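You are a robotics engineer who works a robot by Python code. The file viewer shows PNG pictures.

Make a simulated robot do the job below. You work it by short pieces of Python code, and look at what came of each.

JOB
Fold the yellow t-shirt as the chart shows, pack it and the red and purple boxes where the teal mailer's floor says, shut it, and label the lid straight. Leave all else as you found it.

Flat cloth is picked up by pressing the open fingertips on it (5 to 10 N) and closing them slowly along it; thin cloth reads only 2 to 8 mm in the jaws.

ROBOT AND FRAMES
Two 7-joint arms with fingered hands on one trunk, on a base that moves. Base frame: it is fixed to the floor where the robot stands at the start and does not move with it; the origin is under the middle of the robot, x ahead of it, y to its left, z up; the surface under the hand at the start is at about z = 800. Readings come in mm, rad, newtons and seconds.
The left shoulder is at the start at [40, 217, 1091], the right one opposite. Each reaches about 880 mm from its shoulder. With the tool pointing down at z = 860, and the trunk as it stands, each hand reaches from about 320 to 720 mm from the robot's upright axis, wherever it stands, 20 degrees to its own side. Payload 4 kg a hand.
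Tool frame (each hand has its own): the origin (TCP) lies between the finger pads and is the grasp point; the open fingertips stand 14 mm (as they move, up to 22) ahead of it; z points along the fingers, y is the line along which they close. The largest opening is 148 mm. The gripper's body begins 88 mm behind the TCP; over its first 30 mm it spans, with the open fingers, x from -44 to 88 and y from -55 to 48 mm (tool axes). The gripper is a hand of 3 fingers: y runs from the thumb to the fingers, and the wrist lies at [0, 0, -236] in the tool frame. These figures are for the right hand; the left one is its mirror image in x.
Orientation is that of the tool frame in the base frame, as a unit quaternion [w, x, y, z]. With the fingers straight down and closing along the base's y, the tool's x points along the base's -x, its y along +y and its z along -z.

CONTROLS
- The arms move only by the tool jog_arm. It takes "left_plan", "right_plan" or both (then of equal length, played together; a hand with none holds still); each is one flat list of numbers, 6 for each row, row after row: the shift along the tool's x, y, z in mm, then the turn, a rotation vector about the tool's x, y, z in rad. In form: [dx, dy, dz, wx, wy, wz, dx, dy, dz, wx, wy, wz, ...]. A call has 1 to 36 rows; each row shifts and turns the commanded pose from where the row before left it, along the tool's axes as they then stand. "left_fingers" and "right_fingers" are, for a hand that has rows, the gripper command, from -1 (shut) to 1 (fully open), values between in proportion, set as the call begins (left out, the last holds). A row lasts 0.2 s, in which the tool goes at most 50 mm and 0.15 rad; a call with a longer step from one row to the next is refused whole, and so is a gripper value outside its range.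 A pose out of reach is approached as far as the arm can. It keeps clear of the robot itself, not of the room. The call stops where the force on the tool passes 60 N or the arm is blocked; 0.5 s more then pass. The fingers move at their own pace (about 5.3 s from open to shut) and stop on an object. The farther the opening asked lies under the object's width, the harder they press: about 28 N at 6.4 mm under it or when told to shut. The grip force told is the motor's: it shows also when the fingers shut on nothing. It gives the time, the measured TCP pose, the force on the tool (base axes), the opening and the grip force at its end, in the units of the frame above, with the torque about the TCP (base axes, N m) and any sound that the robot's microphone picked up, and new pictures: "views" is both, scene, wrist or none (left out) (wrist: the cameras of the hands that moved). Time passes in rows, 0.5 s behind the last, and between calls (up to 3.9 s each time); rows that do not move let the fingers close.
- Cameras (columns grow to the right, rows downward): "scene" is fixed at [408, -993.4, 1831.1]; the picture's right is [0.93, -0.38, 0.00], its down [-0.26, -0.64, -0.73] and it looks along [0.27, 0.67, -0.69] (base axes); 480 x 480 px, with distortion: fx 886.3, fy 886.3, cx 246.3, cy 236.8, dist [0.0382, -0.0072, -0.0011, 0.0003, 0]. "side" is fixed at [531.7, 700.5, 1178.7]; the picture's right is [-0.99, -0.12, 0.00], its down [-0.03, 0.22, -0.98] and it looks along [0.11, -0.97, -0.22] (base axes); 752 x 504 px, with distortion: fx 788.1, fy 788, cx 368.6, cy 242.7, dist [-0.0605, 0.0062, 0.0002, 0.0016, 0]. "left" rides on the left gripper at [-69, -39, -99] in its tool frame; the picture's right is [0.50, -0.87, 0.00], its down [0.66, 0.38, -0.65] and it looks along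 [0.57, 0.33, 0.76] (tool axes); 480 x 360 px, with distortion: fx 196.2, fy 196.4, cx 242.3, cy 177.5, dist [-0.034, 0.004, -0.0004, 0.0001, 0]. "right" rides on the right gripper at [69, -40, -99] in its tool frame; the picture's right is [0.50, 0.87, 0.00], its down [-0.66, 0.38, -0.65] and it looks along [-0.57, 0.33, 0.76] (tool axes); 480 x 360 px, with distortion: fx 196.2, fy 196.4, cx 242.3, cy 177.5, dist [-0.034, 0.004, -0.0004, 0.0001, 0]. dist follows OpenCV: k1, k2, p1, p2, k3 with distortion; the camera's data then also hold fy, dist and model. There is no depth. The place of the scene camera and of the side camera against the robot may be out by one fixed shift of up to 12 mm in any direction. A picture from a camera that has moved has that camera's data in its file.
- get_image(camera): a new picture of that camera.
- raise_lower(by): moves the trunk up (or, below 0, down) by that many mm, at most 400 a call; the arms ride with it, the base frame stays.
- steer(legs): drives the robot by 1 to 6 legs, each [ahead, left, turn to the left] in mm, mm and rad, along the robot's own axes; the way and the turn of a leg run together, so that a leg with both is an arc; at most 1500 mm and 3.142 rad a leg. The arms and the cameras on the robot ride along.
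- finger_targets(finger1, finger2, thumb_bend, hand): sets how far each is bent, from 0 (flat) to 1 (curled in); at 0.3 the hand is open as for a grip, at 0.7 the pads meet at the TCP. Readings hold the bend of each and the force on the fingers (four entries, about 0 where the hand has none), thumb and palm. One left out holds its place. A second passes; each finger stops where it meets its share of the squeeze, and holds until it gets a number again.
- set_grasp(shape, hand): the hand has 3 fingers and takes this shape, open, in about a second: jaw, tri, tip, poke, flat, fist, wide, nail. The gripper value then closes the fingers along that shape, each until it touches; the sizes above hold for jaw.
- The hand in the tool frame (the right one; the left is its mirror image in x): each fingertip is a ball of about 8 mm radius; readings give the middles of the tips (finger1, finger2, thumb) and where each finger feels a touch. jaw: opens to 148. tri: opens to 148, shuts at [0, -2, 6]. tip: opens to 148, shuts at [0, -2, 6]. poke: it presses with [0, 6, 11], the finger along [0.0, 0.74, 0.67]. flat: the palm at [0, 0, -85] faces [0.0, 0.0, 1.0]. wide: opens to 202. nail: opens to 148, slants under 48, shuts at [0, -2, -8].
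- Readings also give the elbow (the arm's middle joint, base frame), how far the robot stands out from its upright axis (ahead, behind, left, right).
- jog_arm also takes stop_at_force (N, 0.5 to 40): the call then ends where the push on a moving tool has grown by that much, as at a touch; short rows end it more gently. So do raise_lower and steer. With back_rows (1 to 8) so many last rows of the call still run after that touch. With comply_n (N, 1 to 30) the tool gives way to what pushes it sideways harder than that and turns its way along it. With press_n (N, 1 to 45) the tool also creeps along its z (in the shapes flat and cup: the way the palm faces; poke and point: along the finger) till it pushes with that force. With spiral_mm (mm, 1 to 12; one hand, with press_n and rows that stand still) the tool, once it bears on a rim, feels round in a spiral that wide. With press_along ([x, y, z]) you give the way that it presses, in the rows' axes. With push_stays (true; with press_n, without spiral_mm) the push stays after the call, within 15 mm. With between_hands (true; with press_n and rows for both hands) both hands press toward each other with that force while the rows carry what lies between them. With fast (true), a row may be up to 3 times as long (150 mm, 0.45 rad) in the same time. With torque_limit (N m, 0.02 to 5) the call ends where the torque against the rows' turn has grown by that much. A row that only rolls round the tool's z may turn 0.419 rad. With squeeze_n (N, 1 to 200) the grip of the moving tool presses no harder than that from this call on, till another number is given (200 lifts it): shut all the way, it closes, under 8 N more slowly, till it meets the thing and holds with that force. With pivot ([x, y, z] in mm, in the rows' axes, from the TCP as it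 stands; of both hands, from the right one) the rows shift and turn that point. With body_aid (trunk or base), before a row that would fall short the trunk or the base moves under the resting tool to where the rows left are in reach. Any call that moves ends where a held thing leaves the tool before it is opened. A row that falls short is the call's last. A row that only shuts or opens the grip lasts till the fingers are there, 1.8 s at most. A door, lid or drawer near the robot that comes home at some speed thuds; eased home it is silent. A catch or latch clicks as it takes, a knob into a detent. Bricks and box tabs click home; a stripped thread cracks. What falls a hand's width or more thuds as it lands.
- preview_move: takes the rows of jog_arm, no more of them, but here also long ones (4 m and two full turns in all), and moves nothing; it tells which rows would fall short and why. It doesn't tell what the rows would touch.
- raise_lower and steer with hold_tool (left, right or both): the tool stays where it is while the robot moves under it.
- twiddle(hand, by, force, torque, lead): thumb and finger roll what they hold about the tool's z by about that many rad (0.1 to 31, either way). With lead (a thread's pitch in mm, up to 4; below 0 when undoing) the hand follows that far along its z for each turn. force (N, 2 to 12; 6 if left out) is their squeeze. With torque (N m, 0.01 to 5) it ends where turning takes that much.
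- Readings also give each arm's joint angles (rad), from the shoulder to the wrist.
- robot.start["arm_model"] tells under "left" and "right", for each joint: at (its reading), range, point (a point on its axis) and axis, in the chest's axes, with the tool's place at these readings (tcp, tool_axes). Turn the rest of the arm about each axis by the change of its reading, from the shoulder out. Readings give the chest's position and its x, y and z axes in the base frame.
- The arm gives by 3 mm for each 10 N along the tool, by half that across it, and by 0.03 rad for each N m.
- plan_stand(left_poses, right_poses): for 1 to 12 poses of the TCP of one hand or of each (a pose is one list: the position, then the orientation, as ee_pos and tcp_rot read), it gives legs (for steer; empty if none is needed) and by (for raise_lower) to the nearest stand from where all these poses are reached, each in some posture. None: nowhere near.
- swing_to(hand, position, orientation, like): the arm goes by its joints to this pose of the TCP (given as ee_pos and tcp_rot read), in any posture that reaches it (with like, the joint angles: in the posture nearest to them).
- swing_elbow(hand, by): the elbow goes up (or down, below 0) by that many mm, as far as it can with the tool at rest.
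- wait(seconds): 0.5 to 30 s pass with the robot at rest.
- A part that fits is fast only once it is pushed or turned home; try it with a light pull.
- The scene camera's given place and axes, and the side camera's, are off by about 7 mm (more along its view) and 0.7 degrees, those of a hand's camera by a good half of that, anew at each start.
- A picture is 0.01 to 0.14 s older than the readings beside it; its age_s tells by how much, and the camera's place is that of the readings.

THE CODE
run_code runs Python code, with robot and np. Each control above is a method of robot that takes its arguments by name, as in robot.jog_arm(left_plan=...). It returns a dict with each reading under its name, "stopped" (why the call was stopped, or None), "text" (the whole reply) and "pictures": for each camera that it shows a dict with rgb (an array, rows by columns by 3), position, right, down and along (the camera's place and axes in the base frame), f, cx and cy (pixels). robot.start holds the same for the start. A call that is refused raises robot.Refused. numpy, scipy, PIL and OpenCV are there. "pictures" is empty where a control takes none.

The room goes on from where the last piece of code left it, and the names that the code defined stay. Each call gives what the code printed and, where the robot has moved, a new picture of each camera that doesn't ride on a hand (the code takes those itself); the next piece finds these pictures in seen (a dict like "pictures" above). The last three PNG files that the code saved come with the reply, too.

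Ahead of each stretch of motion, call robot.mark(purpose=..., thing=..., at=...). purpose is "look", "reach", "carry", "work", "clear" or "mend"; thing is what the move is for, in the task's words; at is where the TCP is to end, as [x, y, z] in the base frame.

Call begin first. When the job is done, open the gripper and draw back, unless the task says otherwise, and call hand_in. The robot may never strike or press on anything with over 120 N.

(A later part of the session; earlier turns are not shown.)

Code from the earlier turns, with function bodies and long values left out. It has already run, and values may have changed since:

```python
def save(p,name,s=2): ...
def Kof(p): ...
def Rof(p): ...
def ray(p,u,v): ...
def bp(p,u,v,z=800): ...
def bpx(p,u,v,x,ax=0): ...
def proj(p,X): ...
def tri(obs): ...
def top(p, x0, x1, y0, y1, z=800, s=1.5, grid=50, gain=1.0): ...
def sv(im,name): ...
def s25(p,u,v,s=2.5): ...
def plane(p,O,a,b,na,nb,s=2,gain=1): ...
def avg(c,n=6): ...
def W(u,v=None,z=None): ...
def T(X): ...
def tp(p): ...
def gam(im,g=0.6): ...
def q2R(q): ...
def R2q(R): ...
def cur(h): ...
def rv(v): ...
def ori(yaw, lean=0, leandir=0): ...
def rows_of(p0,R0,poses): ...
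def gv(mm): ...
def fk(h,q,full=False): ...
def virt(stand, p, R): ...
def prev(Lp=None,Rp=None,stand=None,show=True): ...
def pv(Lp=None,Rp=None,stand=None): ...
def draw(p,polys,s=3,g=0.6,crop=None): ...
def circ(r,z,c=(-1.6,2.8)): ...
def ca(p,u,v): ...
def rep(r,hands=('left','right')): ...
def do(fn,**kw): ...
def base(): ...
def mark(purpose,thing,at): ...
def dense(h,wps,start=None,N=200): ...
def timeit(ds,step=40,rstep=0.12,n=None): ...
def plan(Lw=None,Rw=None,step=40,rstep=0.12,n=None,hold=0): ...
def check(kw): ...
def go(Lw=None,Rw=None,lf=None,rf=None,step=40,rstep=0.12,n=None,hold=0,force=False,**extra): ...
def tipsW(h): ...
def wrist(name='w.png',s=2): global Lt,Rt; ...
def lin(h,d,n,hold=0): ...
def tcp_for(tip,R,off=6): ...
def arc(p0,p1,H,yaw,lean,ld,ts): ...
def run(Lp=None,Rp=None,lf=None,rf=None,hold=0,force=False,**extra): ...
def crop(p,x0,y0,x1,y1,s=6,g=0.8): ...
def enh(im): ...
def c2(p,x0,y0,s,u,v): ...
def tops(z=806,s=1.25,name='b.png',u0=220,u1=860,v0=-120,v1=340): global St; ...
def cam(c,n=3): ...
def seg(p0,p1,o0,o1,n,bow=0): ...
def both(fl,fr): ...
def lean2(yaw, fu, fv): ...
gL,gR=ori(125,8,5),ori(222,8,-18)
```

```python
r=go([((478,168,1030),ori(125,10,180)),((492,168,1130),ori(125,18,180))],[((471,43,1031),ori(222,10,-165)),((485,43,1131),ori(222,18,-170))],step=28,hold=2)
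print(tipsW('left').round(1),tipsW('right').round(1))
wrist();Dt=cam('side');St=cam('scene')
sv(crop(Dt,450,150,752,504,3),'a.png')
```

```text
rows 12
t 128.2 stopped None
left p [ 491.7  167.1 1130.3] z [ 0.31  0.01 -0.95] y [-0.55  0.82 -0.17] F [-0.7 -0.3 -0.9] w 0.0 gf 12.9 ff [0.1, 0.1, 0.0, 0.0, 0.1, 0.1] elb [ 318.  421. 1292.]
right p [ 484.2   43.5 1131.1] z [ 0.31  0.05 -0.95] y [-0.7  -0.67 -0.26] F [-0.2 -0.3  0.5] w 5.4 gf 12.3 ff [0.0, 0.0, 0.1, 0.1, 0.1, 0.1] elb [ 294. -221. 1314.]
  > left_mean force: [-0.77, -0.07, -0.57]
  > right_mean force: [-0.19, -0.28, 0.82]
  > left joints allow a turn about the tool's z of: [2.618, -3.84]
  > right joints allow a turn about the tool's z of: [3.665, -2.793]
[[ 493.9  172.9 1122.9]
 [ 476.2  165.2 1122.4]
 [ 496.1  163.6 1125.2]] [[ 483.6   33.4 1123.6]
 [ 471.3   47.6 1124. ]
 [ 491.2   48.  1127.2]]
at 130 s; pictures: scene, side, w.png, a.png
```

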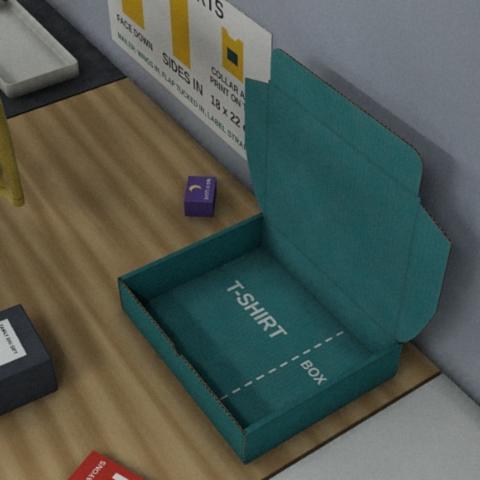

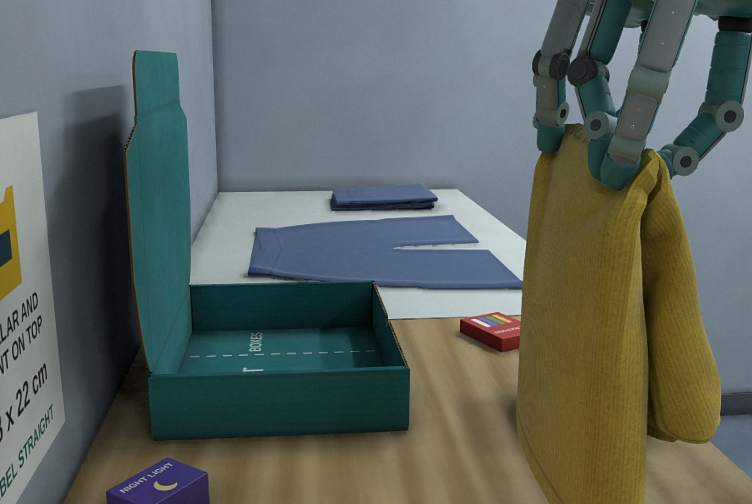

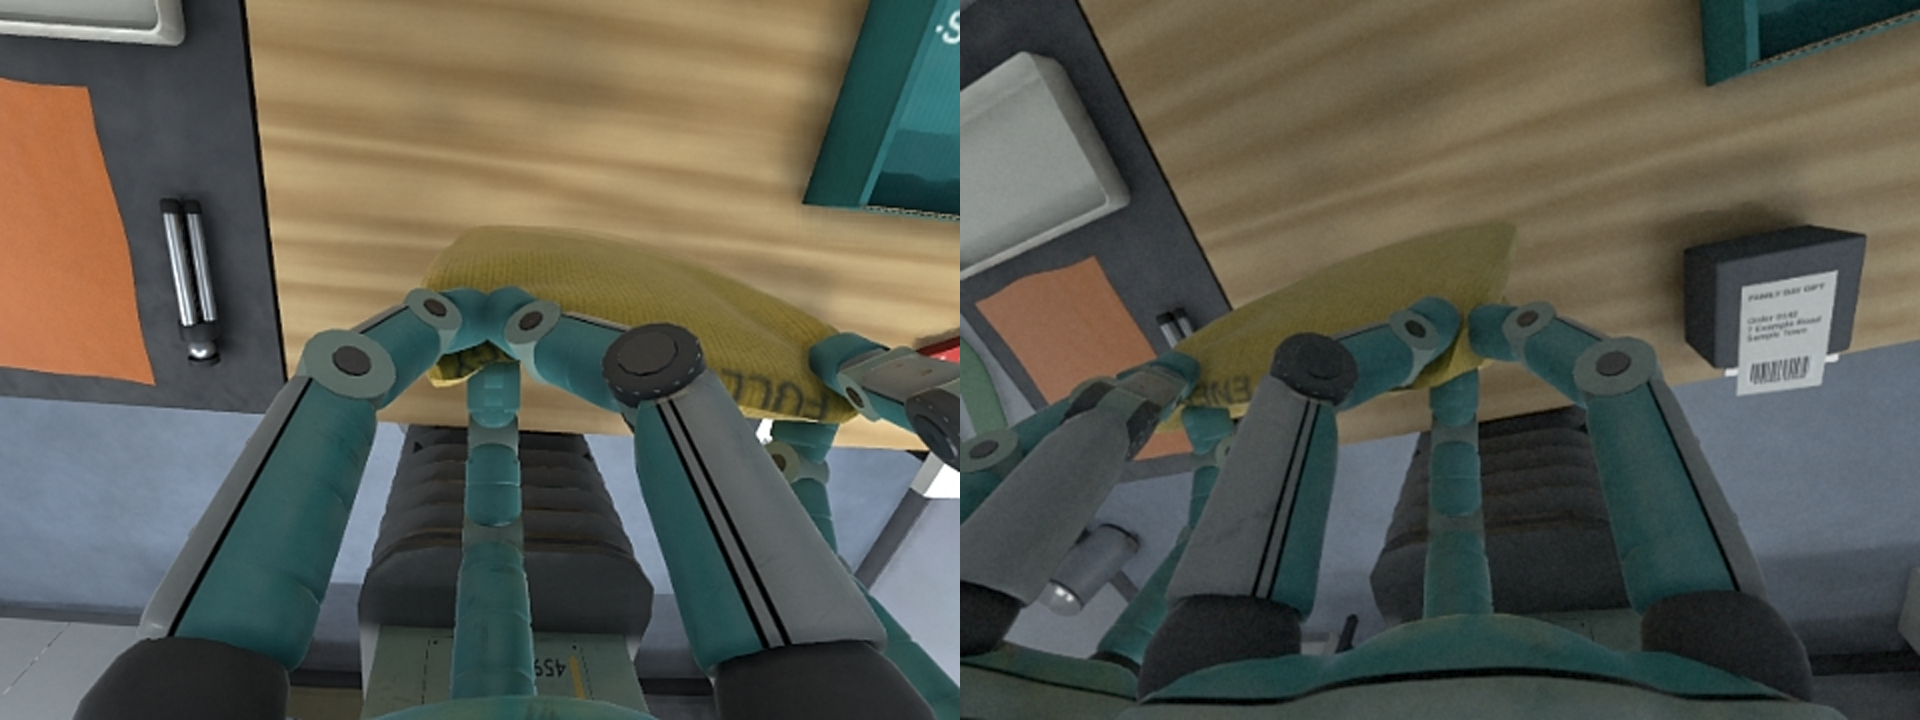

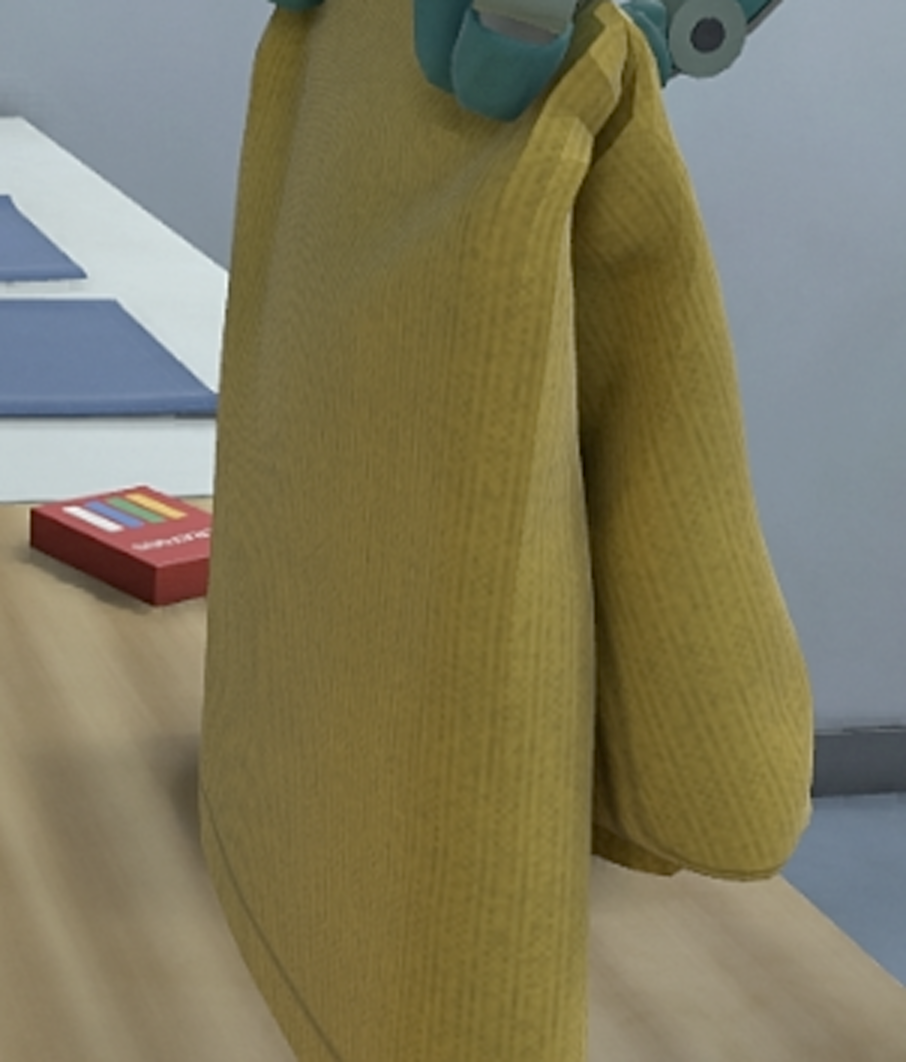

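```python
for n,(u,v,vv) in {'L shoulder':(705,442,195),'neck tip':(674,441,170),'hem R':(518,435,28),'hem mid':(550,503,120),'apex L':(652,150,190),'apex R':(570,125,35)}.items():
    print(n,bpx(Dt,u,v,vv,1).round())
print(tri([(Dt,518,435),(St,22,203)]))
sv(enh(crop(St,0,90,60,230,8)),'a.png')
print(proj(Dt,tipsW('left')).round(),proj(Dt,tipsW('right')).round())
```

```text
L shoulder [442. 195. 976.]
neck tip [447. 170. 964.]
hem R [499.  28. 901.]
hem mid [503. 120. 897.]
apex L [ 485.  190. 1138.]
apex R [ 473.   35. 1139.]
(array([495.6082975 ,  26.07037921, 899.79590664]), [2.2796011900636306, 2.279601190063747])
[[619. 175.]
 [645. 173.]
 [609. 168.]] [[554. 147.]
 [578. 149.]
 [550. 144.]]
at 130 s; pictures: a.png
```

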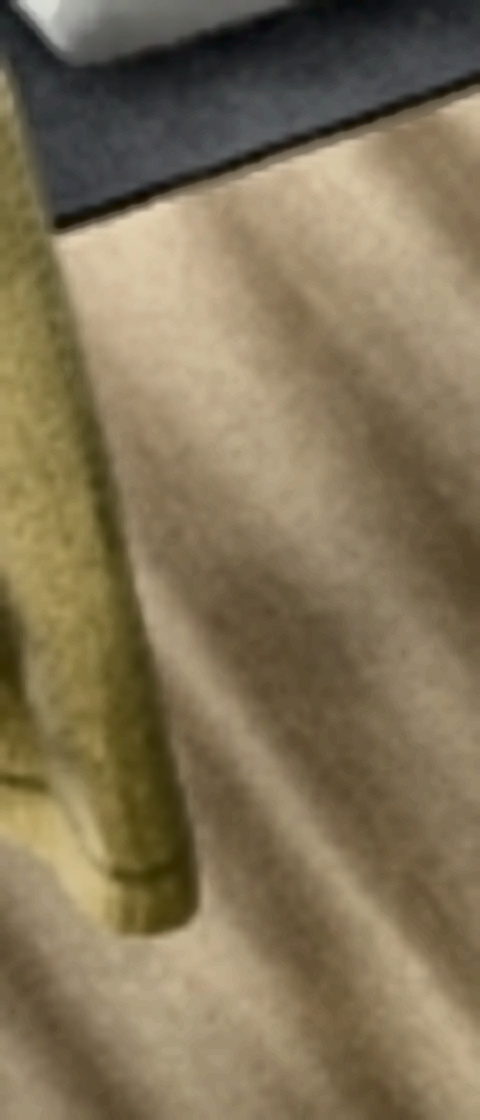

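```python
mark('carry','yellow t-shirt',(490,-262,1130))
r=do('steer',legs=[[-1,-430,0.004]])
print(base())
wrist();tops(z=874,s=1.5,u0=440,u1=860,v0=-540,v1=-140)
```

```text
t 132.4 stopped None
left p [ 489.9 -253.4 1129.8] z [ 0.31  0.01 -0.95] y [-0.55  0.82 -0.18] F [-0.7 -0.3 -0.7] w 0.0 gf 12.6 ff [0.0, 0.0, 0.0, 0.0, 0.0, 0.0] elb [ 317.   -2. 1292.]
right p [ 483.4 -376.7 1131.3] z [ 0.31  0.05 -0.95] y [-0.7  -0.67 -0.26] F [-0.3 -0.3  0.8] w 5.4 gf 12.5 ff [0.0, 0.1, 0.0, 0.0, 0.1, 0.1] elb [ 294. -644. 1315.]
(array([ -15. , -319.4]), np.float64(0.0), 1090.4)
at 133 s; pictures: scene, side, w.png, b.png
```

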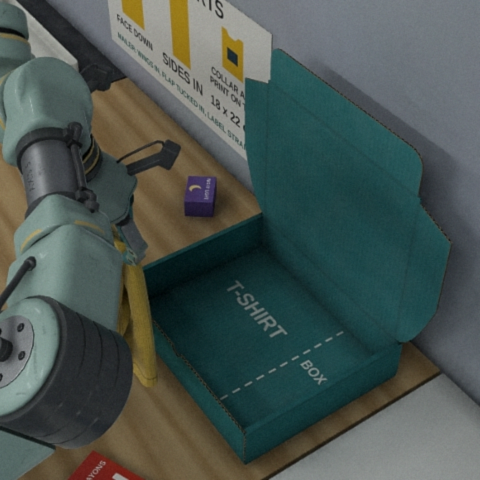

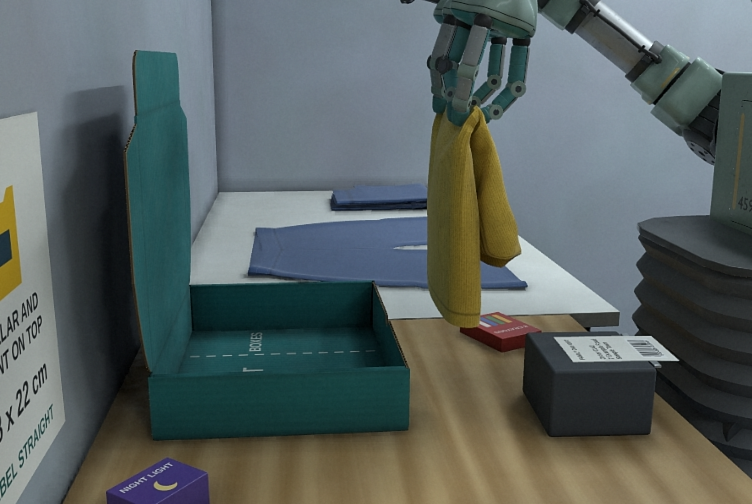

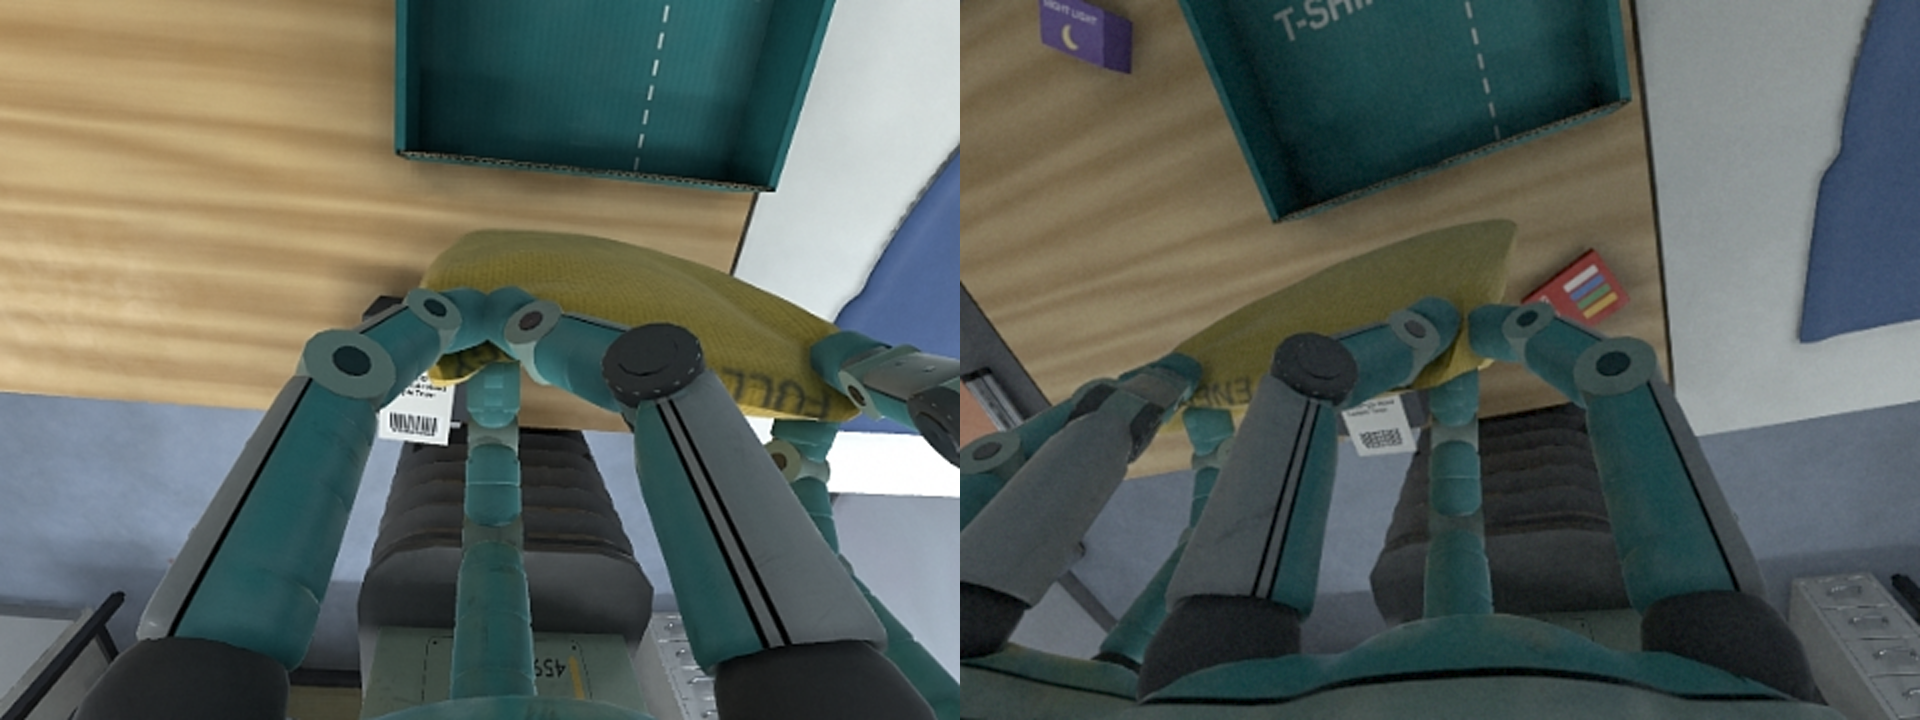

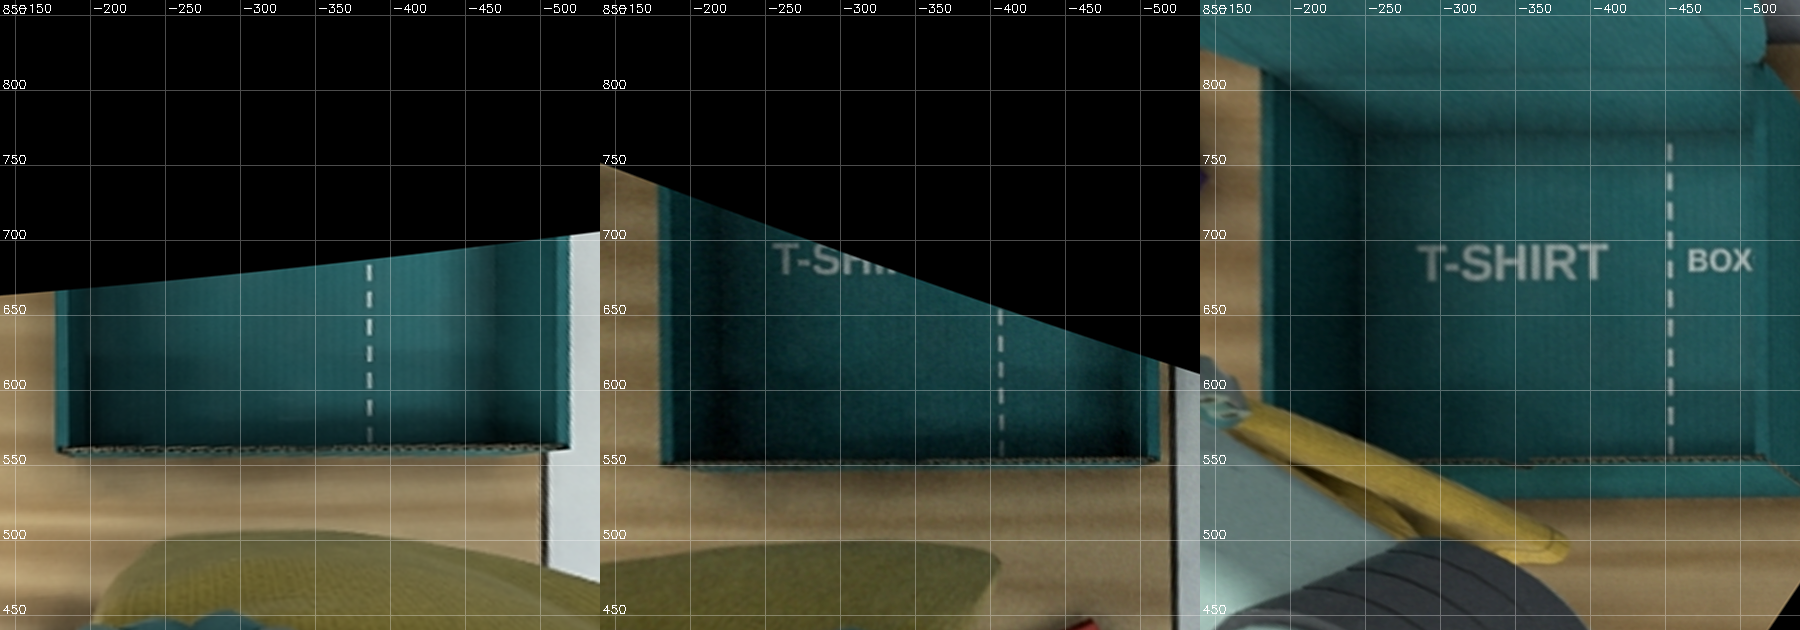

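```python
Dt=cam('side',8);St=cam('scene',8);Lt=cam('left',6);Rt=cam('right',6)
sv(np.hstack([enh(crop(Dt,410,90,540,340,4)),enh(crop(St,90,190,190,440,4))]),'a.png')
print(Lt['position'],cur('left')[0])
for k,o in {'FL':[(Lt,397/2,153/2),(Rt,(1274-960)/2,222/2),(Dt,409,368)],'FR':[(Lt,776/2,190/2),(Rt,(1632-960)/2,101/2),(St,244.5,431)],
            'hem R':[(Dt,430,296),(St,152,386)],'hem L':[(Dt,478,325)]}.items():
    if len(o)>1: X,e=tri(o);print(k,X.round(1),np.round(e,1))
print(bpx(Dt,478,325,-225,1),bpx(Dt,519,252,-225,1),bpx(Dt,500,266,-260,1))
```

```text
[ 533.57339717 -249.07912364 1249.1       ] [ 489.92160197 -253.39777805 1129.8       ]
FL [ 554.  -181.   875.4] [5.3 4.7 0.9]
FR [ 556.1 -515.   878.4] [5.7 5.  1.1]
hem R [ 492.4 -395.5  887.9] [2.7 2.7]
[ 471.76336211 -225.          905.18552136] [ 429.66499019 -225.          985.67595165] [ 440.41195658 -260.          961.6330313 ]
at 133 s; pictures: a.png
```

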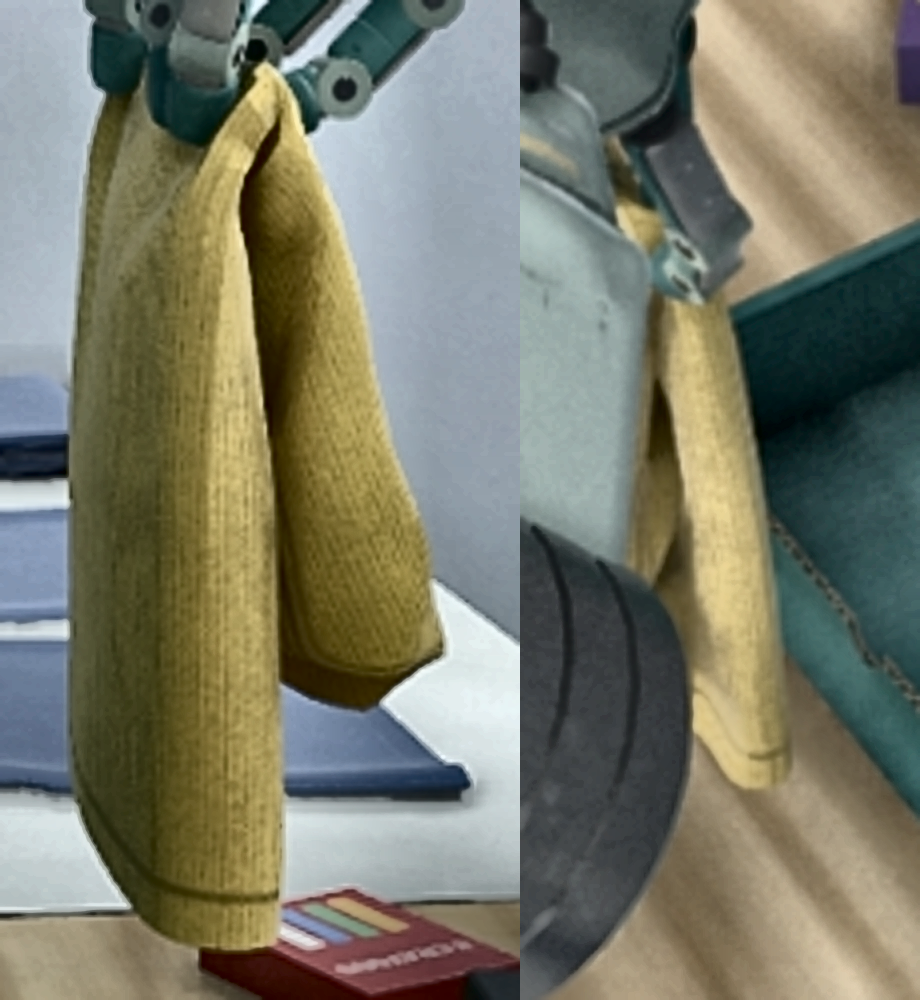

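```python
def pair(ws):
    return [((u,-258,z),ori(125,ln,180)) for u,z,ln in ws],[((u-5,-382,z+1),ori(222,ln,-170)) for u,z,ln in ws]
mark('carry','yellow t-shirt',(753,-258,835))
Lw,Rw=pair([(545,1130,18),(572,1100,19),(576,1045,20),(602,1020,21),(640,975,23)])
r=go(Lw,Rw,step=14,hold=1)
wrist();Dt=cam('side');St=cam('scene')
sv(np.hstack([crop(Dt,180,150,480,450,3),crop(St,60,150,360,450,3)]),'a.png')
```

```text
rows 21
t 138.5 stopped None
left p [ 639.9 -259.2  975. ] z [ 0.39  0.   -0.92] y [-0.53  0.82 -0.22] F [-1.2 -0.4 -0.3] w 0.0 gf 12.9 ff [0.1, 0.0, 0.0, 0.1, 0.0, 0.1] elb [ 375.  -37. 1182.]
right p [ 635.2 -383.6  975.9] z [ 0.38  0.07 -0.92] y [-0.68 -0.66 -0.33] F [-1.  -0.4  1.4] w 5.4 gf 12.4 ff [0.1, 0.1, 0.1, 0.1, 0.0, 0.1] elb [ 364. -618. 1203.]
  > left joints allow a turn about the tool's z of: [2.618, -3.665]
  > right joints allow a turn about the tool's z of: [3.491, -2.793]
at 139 s; pictures: scene, side, w.png, a.png
```

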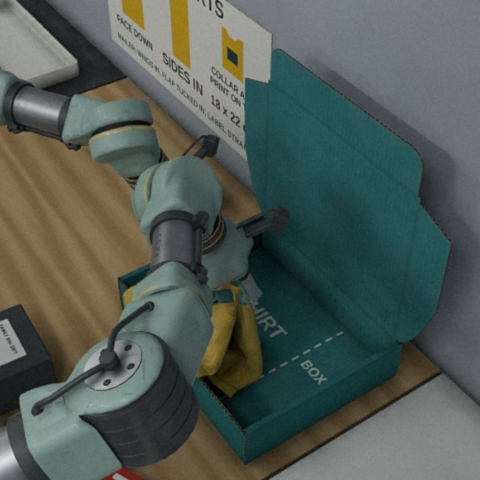

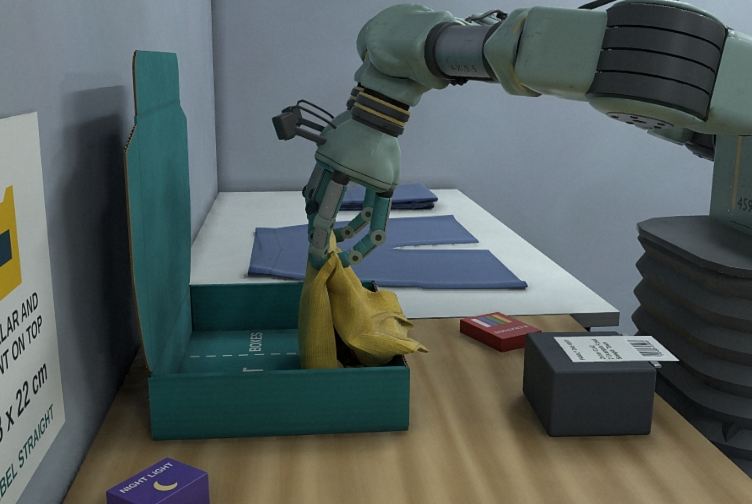

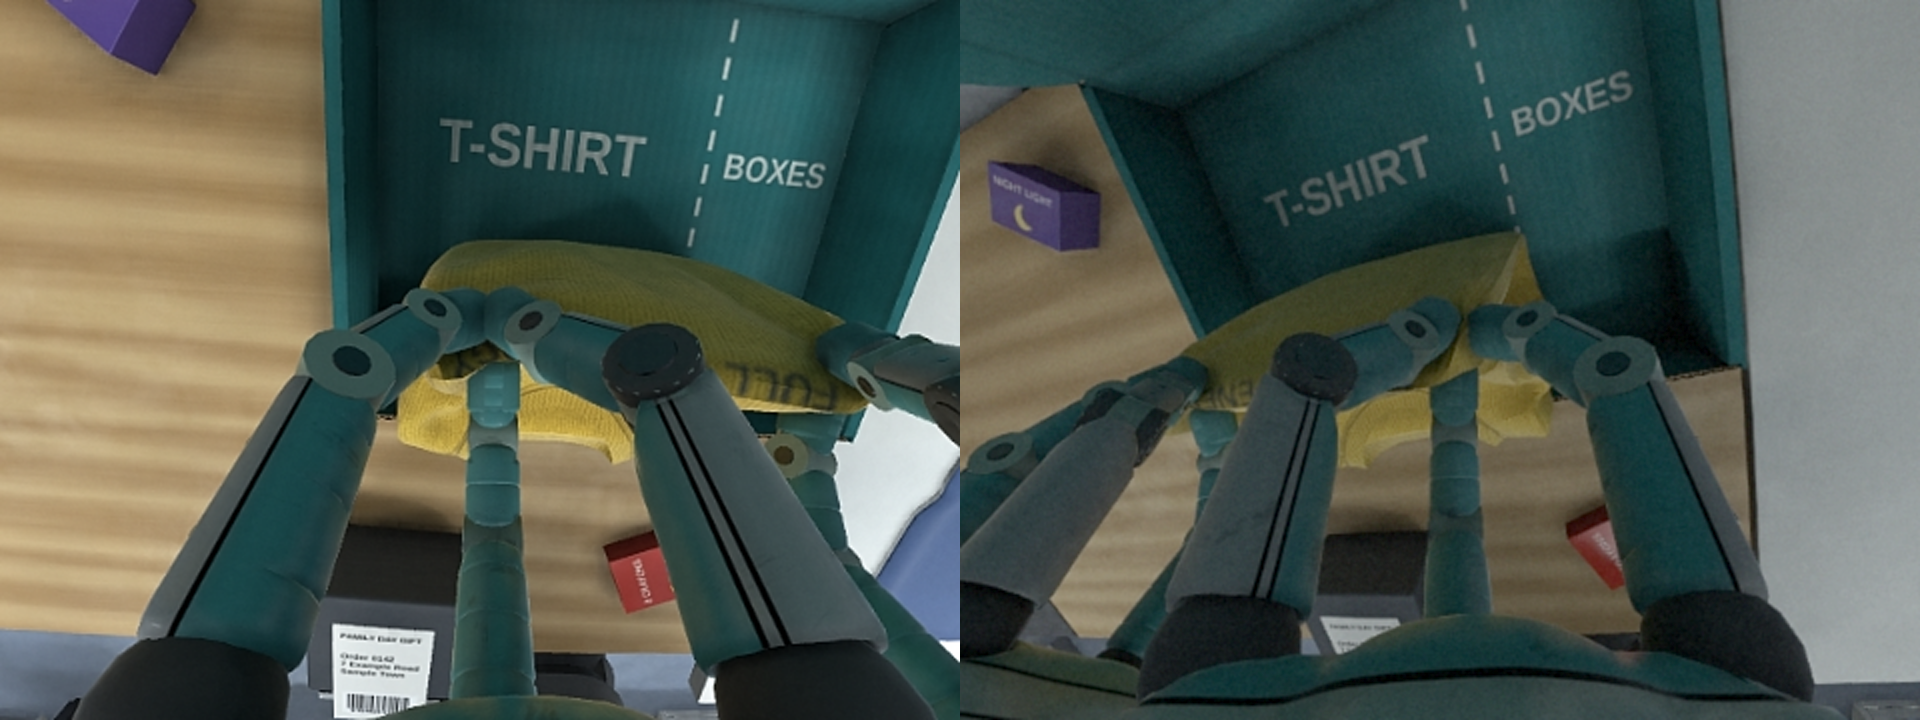

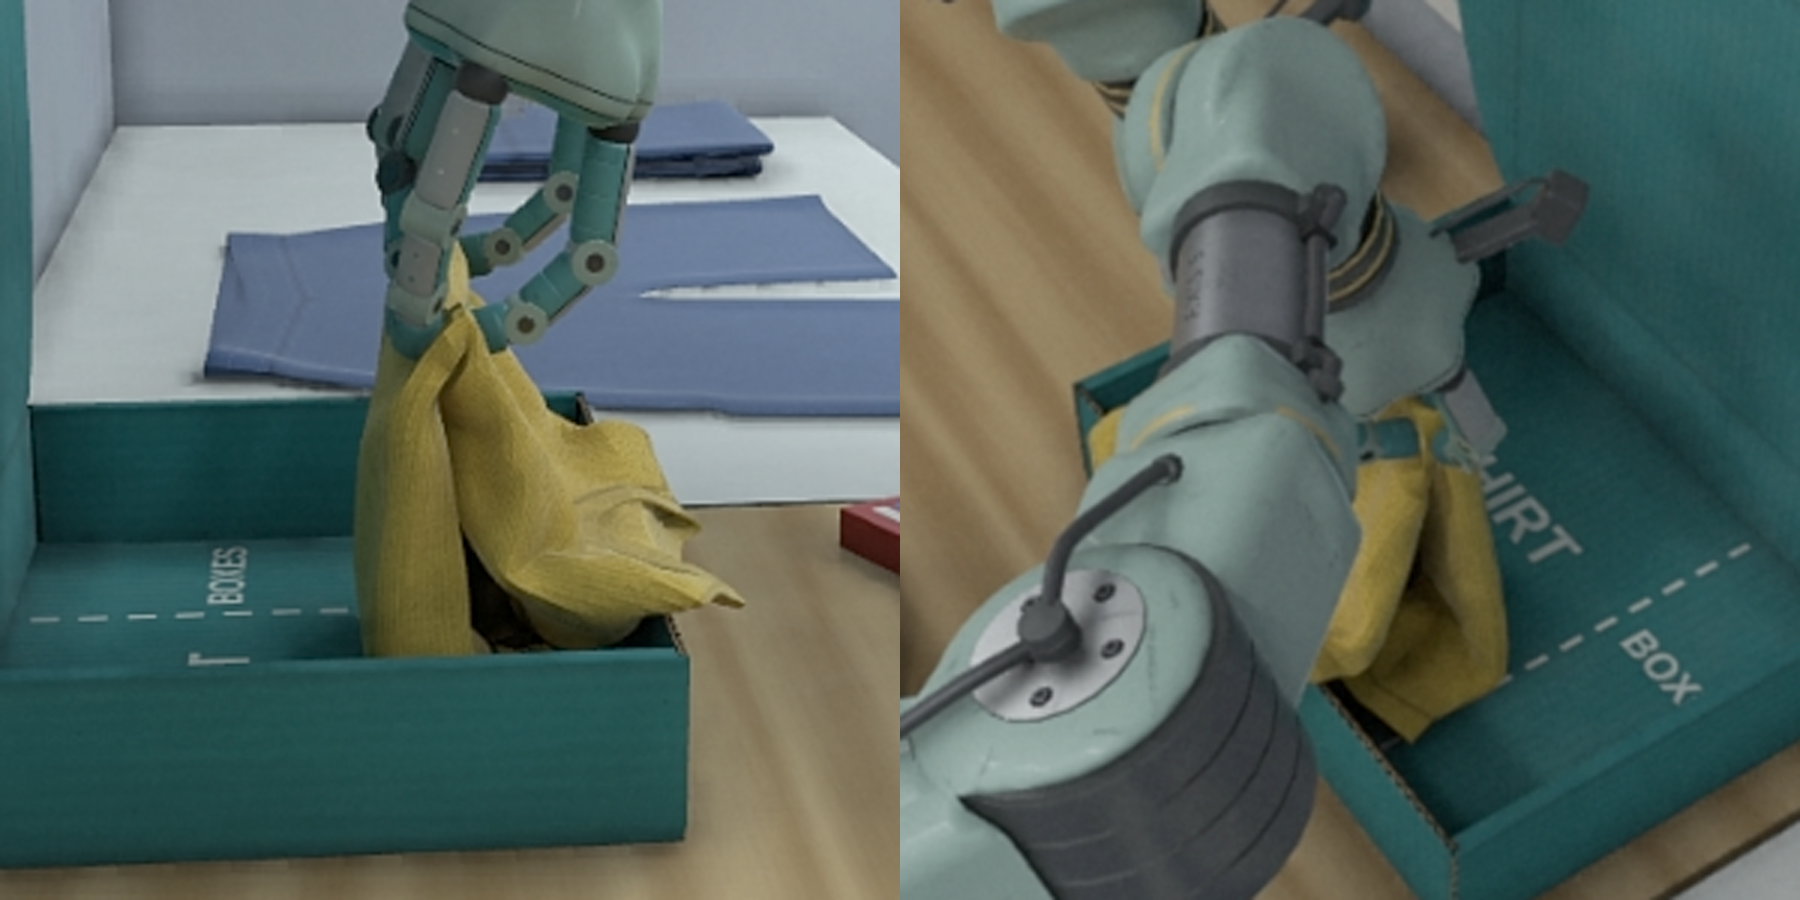

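```python
def pair(ws,vl=-254):
    return [((u,vl,z),ori(125,ln,180)) for u,z,ln in ws],[((u-3,vl-124,z+1),ori(222,ln,-170)) for u,z,ln in ws]
mark('carry','yellow t-shirt',(762,-254,842))
Lw,Rw=pair([(692,937,26),(737,888,30),(762,845,32)])
r=go(Lw,Rw,step=14,hold=1)
wrist();Dt=cam('side');St=cam('scene')
sv(np.hstack([crop(Dt,130,150,430,450,3),crop(St,90,150,390,450,3)]),'a.png')
tops(z=820,s=1.5,u0=500,u1=860,v0=-540,v1=-160)
```

```text
rows 17
t 143.1 stopped None
left p [ 762.4 -254.2  845.2] z [ 0.53 -0.   -0.85] y [-0.49  0.82 -0.31] F [-1.2  0.2  0.3] w 0.0 gf 12.6 ff [0.0, 0.1, 0.0, 0.0, 0.0, 0.1] elb [ 391. -112. 1074.]
right p [ 758.2 -378.4  845.7] z [ 0.52  0.09 -0.85] y [-0.62 -0.65 -0.45] F [-0.3 -1.   2.6] w 5.3 gf 12.7 ff [0.0, 0.1, 0.0, 0.0, 0.0, 0.0] elb [ 393. -543. 1087.]
  > left joints allow a turn about the tool's z of: [2.443, -3.665]
  > right joints allow a turn about the tool's z of: [3.491, -2.793]
at 147 s; pictures: scene, side, w.png, a.png, b.png
```

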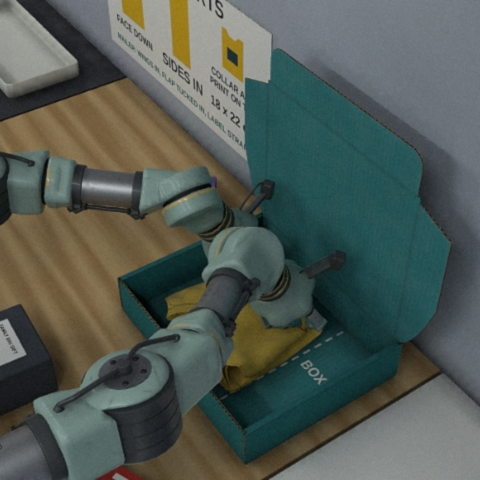

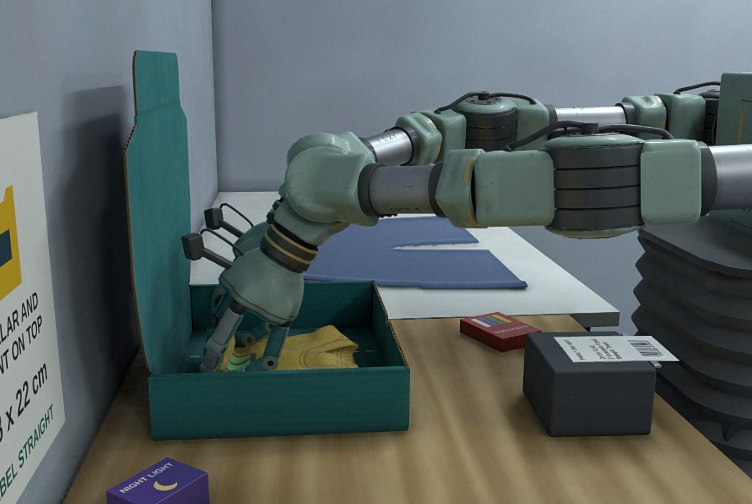

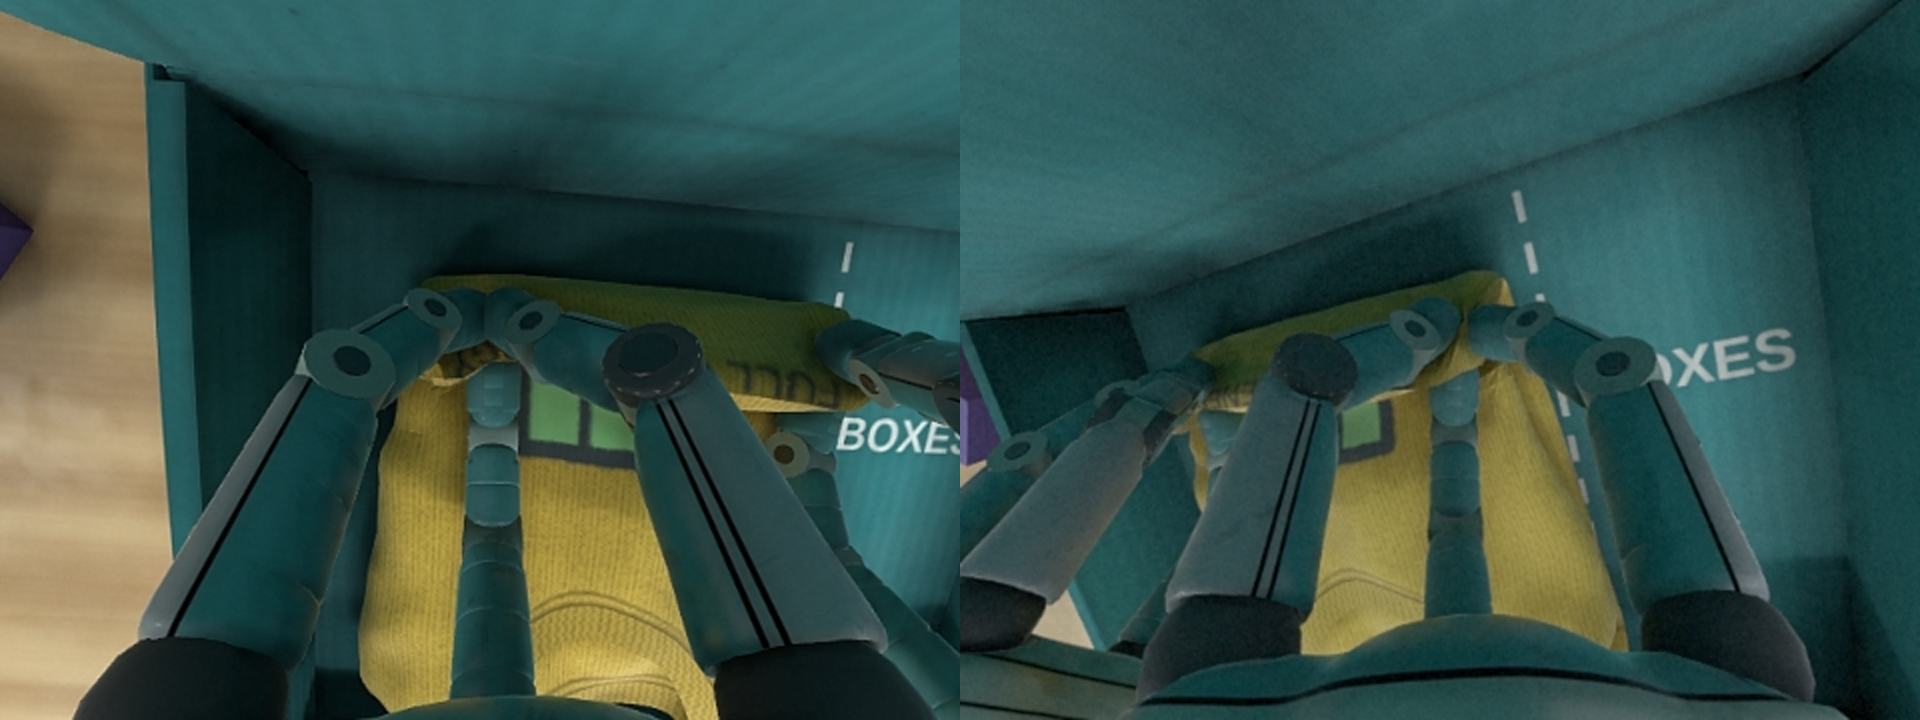

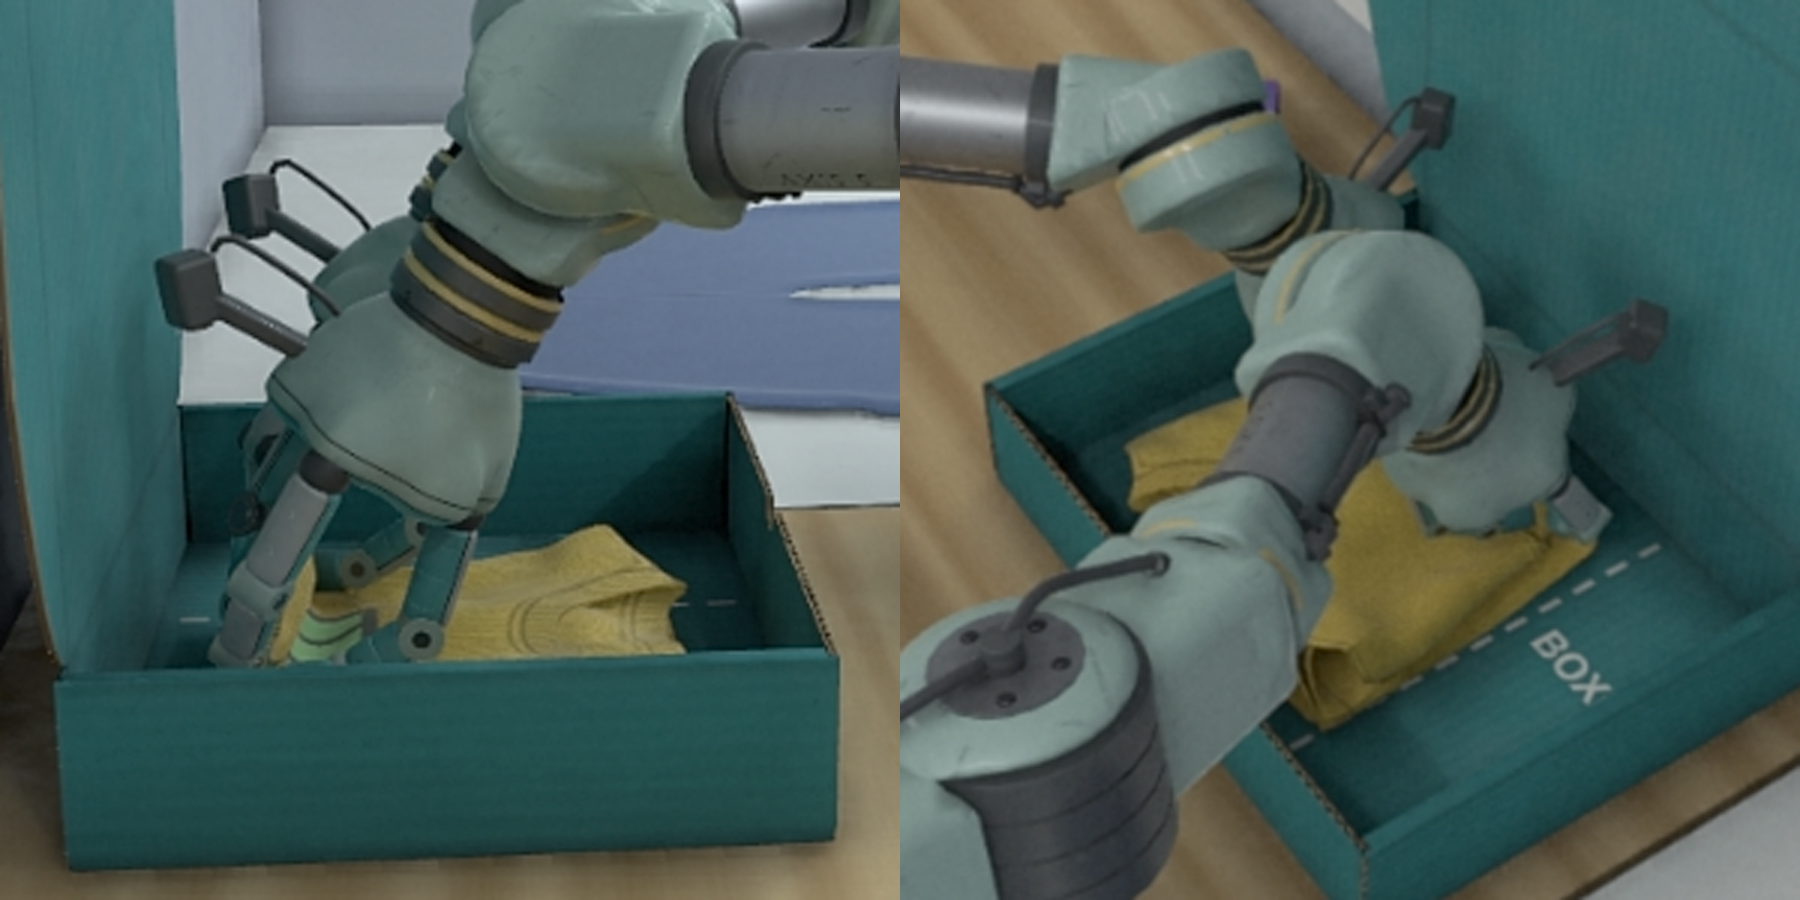

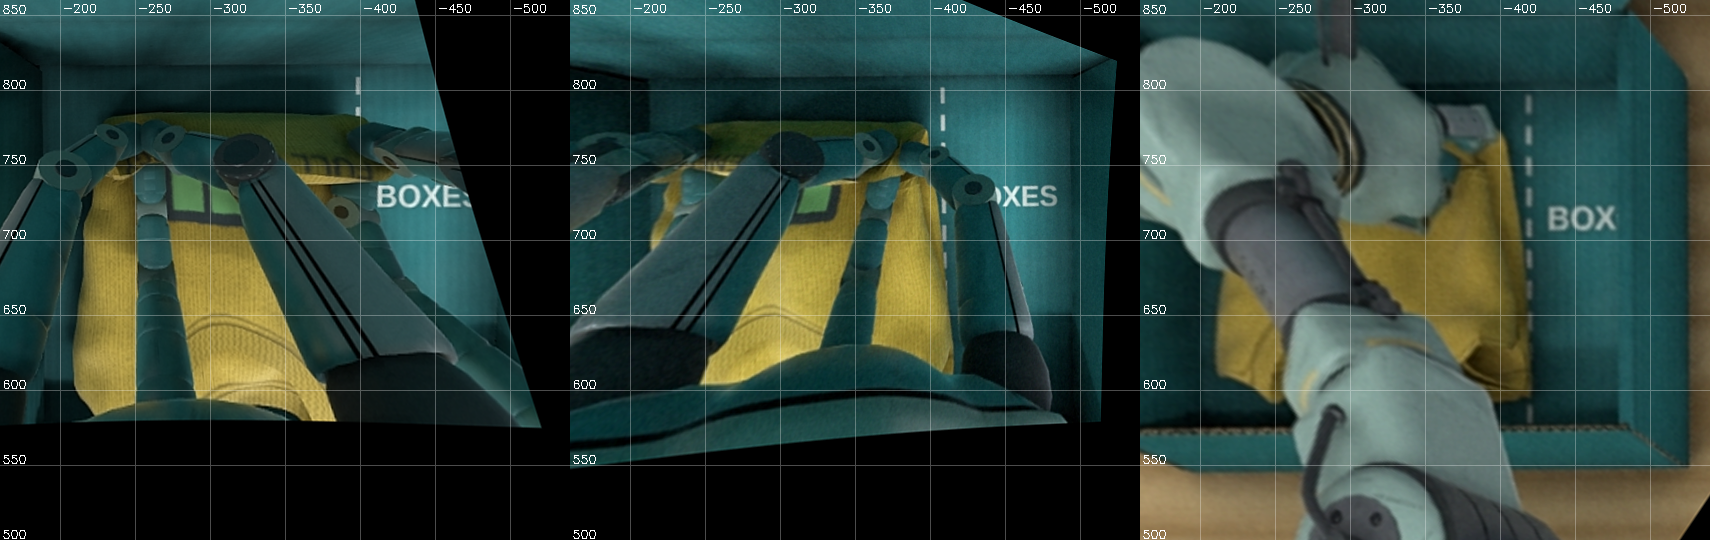

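```python
Lw,Rw=pair([(770,845,35)])
r=go(Lw,Rw,n=3)
mark('clear','yellow t-shirt',(690,-254,960))
pl,Ql=cur('left');pr,Qr=cur('right')
r=run([(pl+[0.7*i,0,2.*i],Ql) for i in range(1,5)],[(pr+[0.7*i,0,2.*i],Qr) for i in range(1,5)],lf=30,rf=30)
r=go([((762,-254,890),ori(125,34,180)),((680,-215,975),ori(125,25,180))],[((760,-378,890),ori(222,34,-170)),((660,-400,975),ori(222,22,-170))],step=30,hold=1)
wrist();Dt=cam('side');St=cam('scene')
sv(np.hstack([crop(Dt,130,150,430,450,3),crop(St,90,150,390,450,3)]),'a.png')
tops(z=820,s=1.5,u0=500,u1=860,v0=-540,v1=-160)
```

```text
rows 3
t 148.6 stopped None
left p [ 769.8 -253.7  845.2] z [ 0.57 -0.   -0.82] y [-0.47  0.82 -0.33] F [-1.3  0.4 -0.1] w 0.0 gf 12.5 ff [0.0, 0.0, 0.1, 0.0, 0.0, 0.1] elb [ 391. -109. 1071.]
right p [ 766.8 -378.   846.2] z [ 0.57  0.1  -0.82] y [-0.59 -0.64 -0.49] F [-0.9 -1.1  2.6] w 5.3 gf 12.1 ff [0.0, 0.0, 0.0, 0.1, 0.0, 0.1] elb [ 392. -547. 1083.]
  > left joints allow a turn about the tool's z of: [2.618, -3.665]
  > right joints allow a turn about the tool's z of: [3.491, -2.793]
t 149.9 stopped None
left p [ 772.9 -253.1  852.6] z [ 0.57 -0.   -0.82] y [-0.47  0.82 -0.33] F [-0.9  0.6 -0.2] w 29.9 gf 0.0 ff [0.0, 0.0, 0.0, 0.0, 0.1, 0.1] elb [ 391. -112. 1074.]
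right p [ 770.3 -377.8  853.6] z [ 0.57  0.1  -0.82] y [-0.59 -0.64 -0.49] F [-0.5 -1.7  2.5] w 30.1 gf 0.0 ff [0.1, 0.1, 0.1, 0.0, 0.0, 0.0] elb [ 393. -543. 1086.]
  > left joints allow a turn about the tool's z of: [2.443, -3.665]
  > right joints allow a turn about the tool's z of: [3.491, -2.793]
rows 9
t 153.1 stopped None
left p [ 680.4 -215.6  976.2] z [ 0.42  0.   -0.91] y [-0.52  0.82 -0.24] F [-0.7  0.6 -0.4] w 30.1 gf 0.0 ff [0.0, 0.1, 0.0, 0.0, 0.1, 0.0] elb [ 375.  -21. 1171.]
right p [ 660.6 -399.6  975.4] z [ 0.37  0.06 -0.93] y [-0.68 -0.66 -0.31] F [-0.4 -1.1  1.4] w 30.2 gf 0.0 ff [0.0, 0.0, 0.0, 0.1, 0.0, 0.1] elb [ 368. -611. 1198.]
  > left joints allow a turn about the tool's z of: [2.443, -3.84]
  > right joints allow a turn about the tool's z of: [3.665, -2.793]
at 153 s; pictures: scene, side, w.png, a.png, b.png
```

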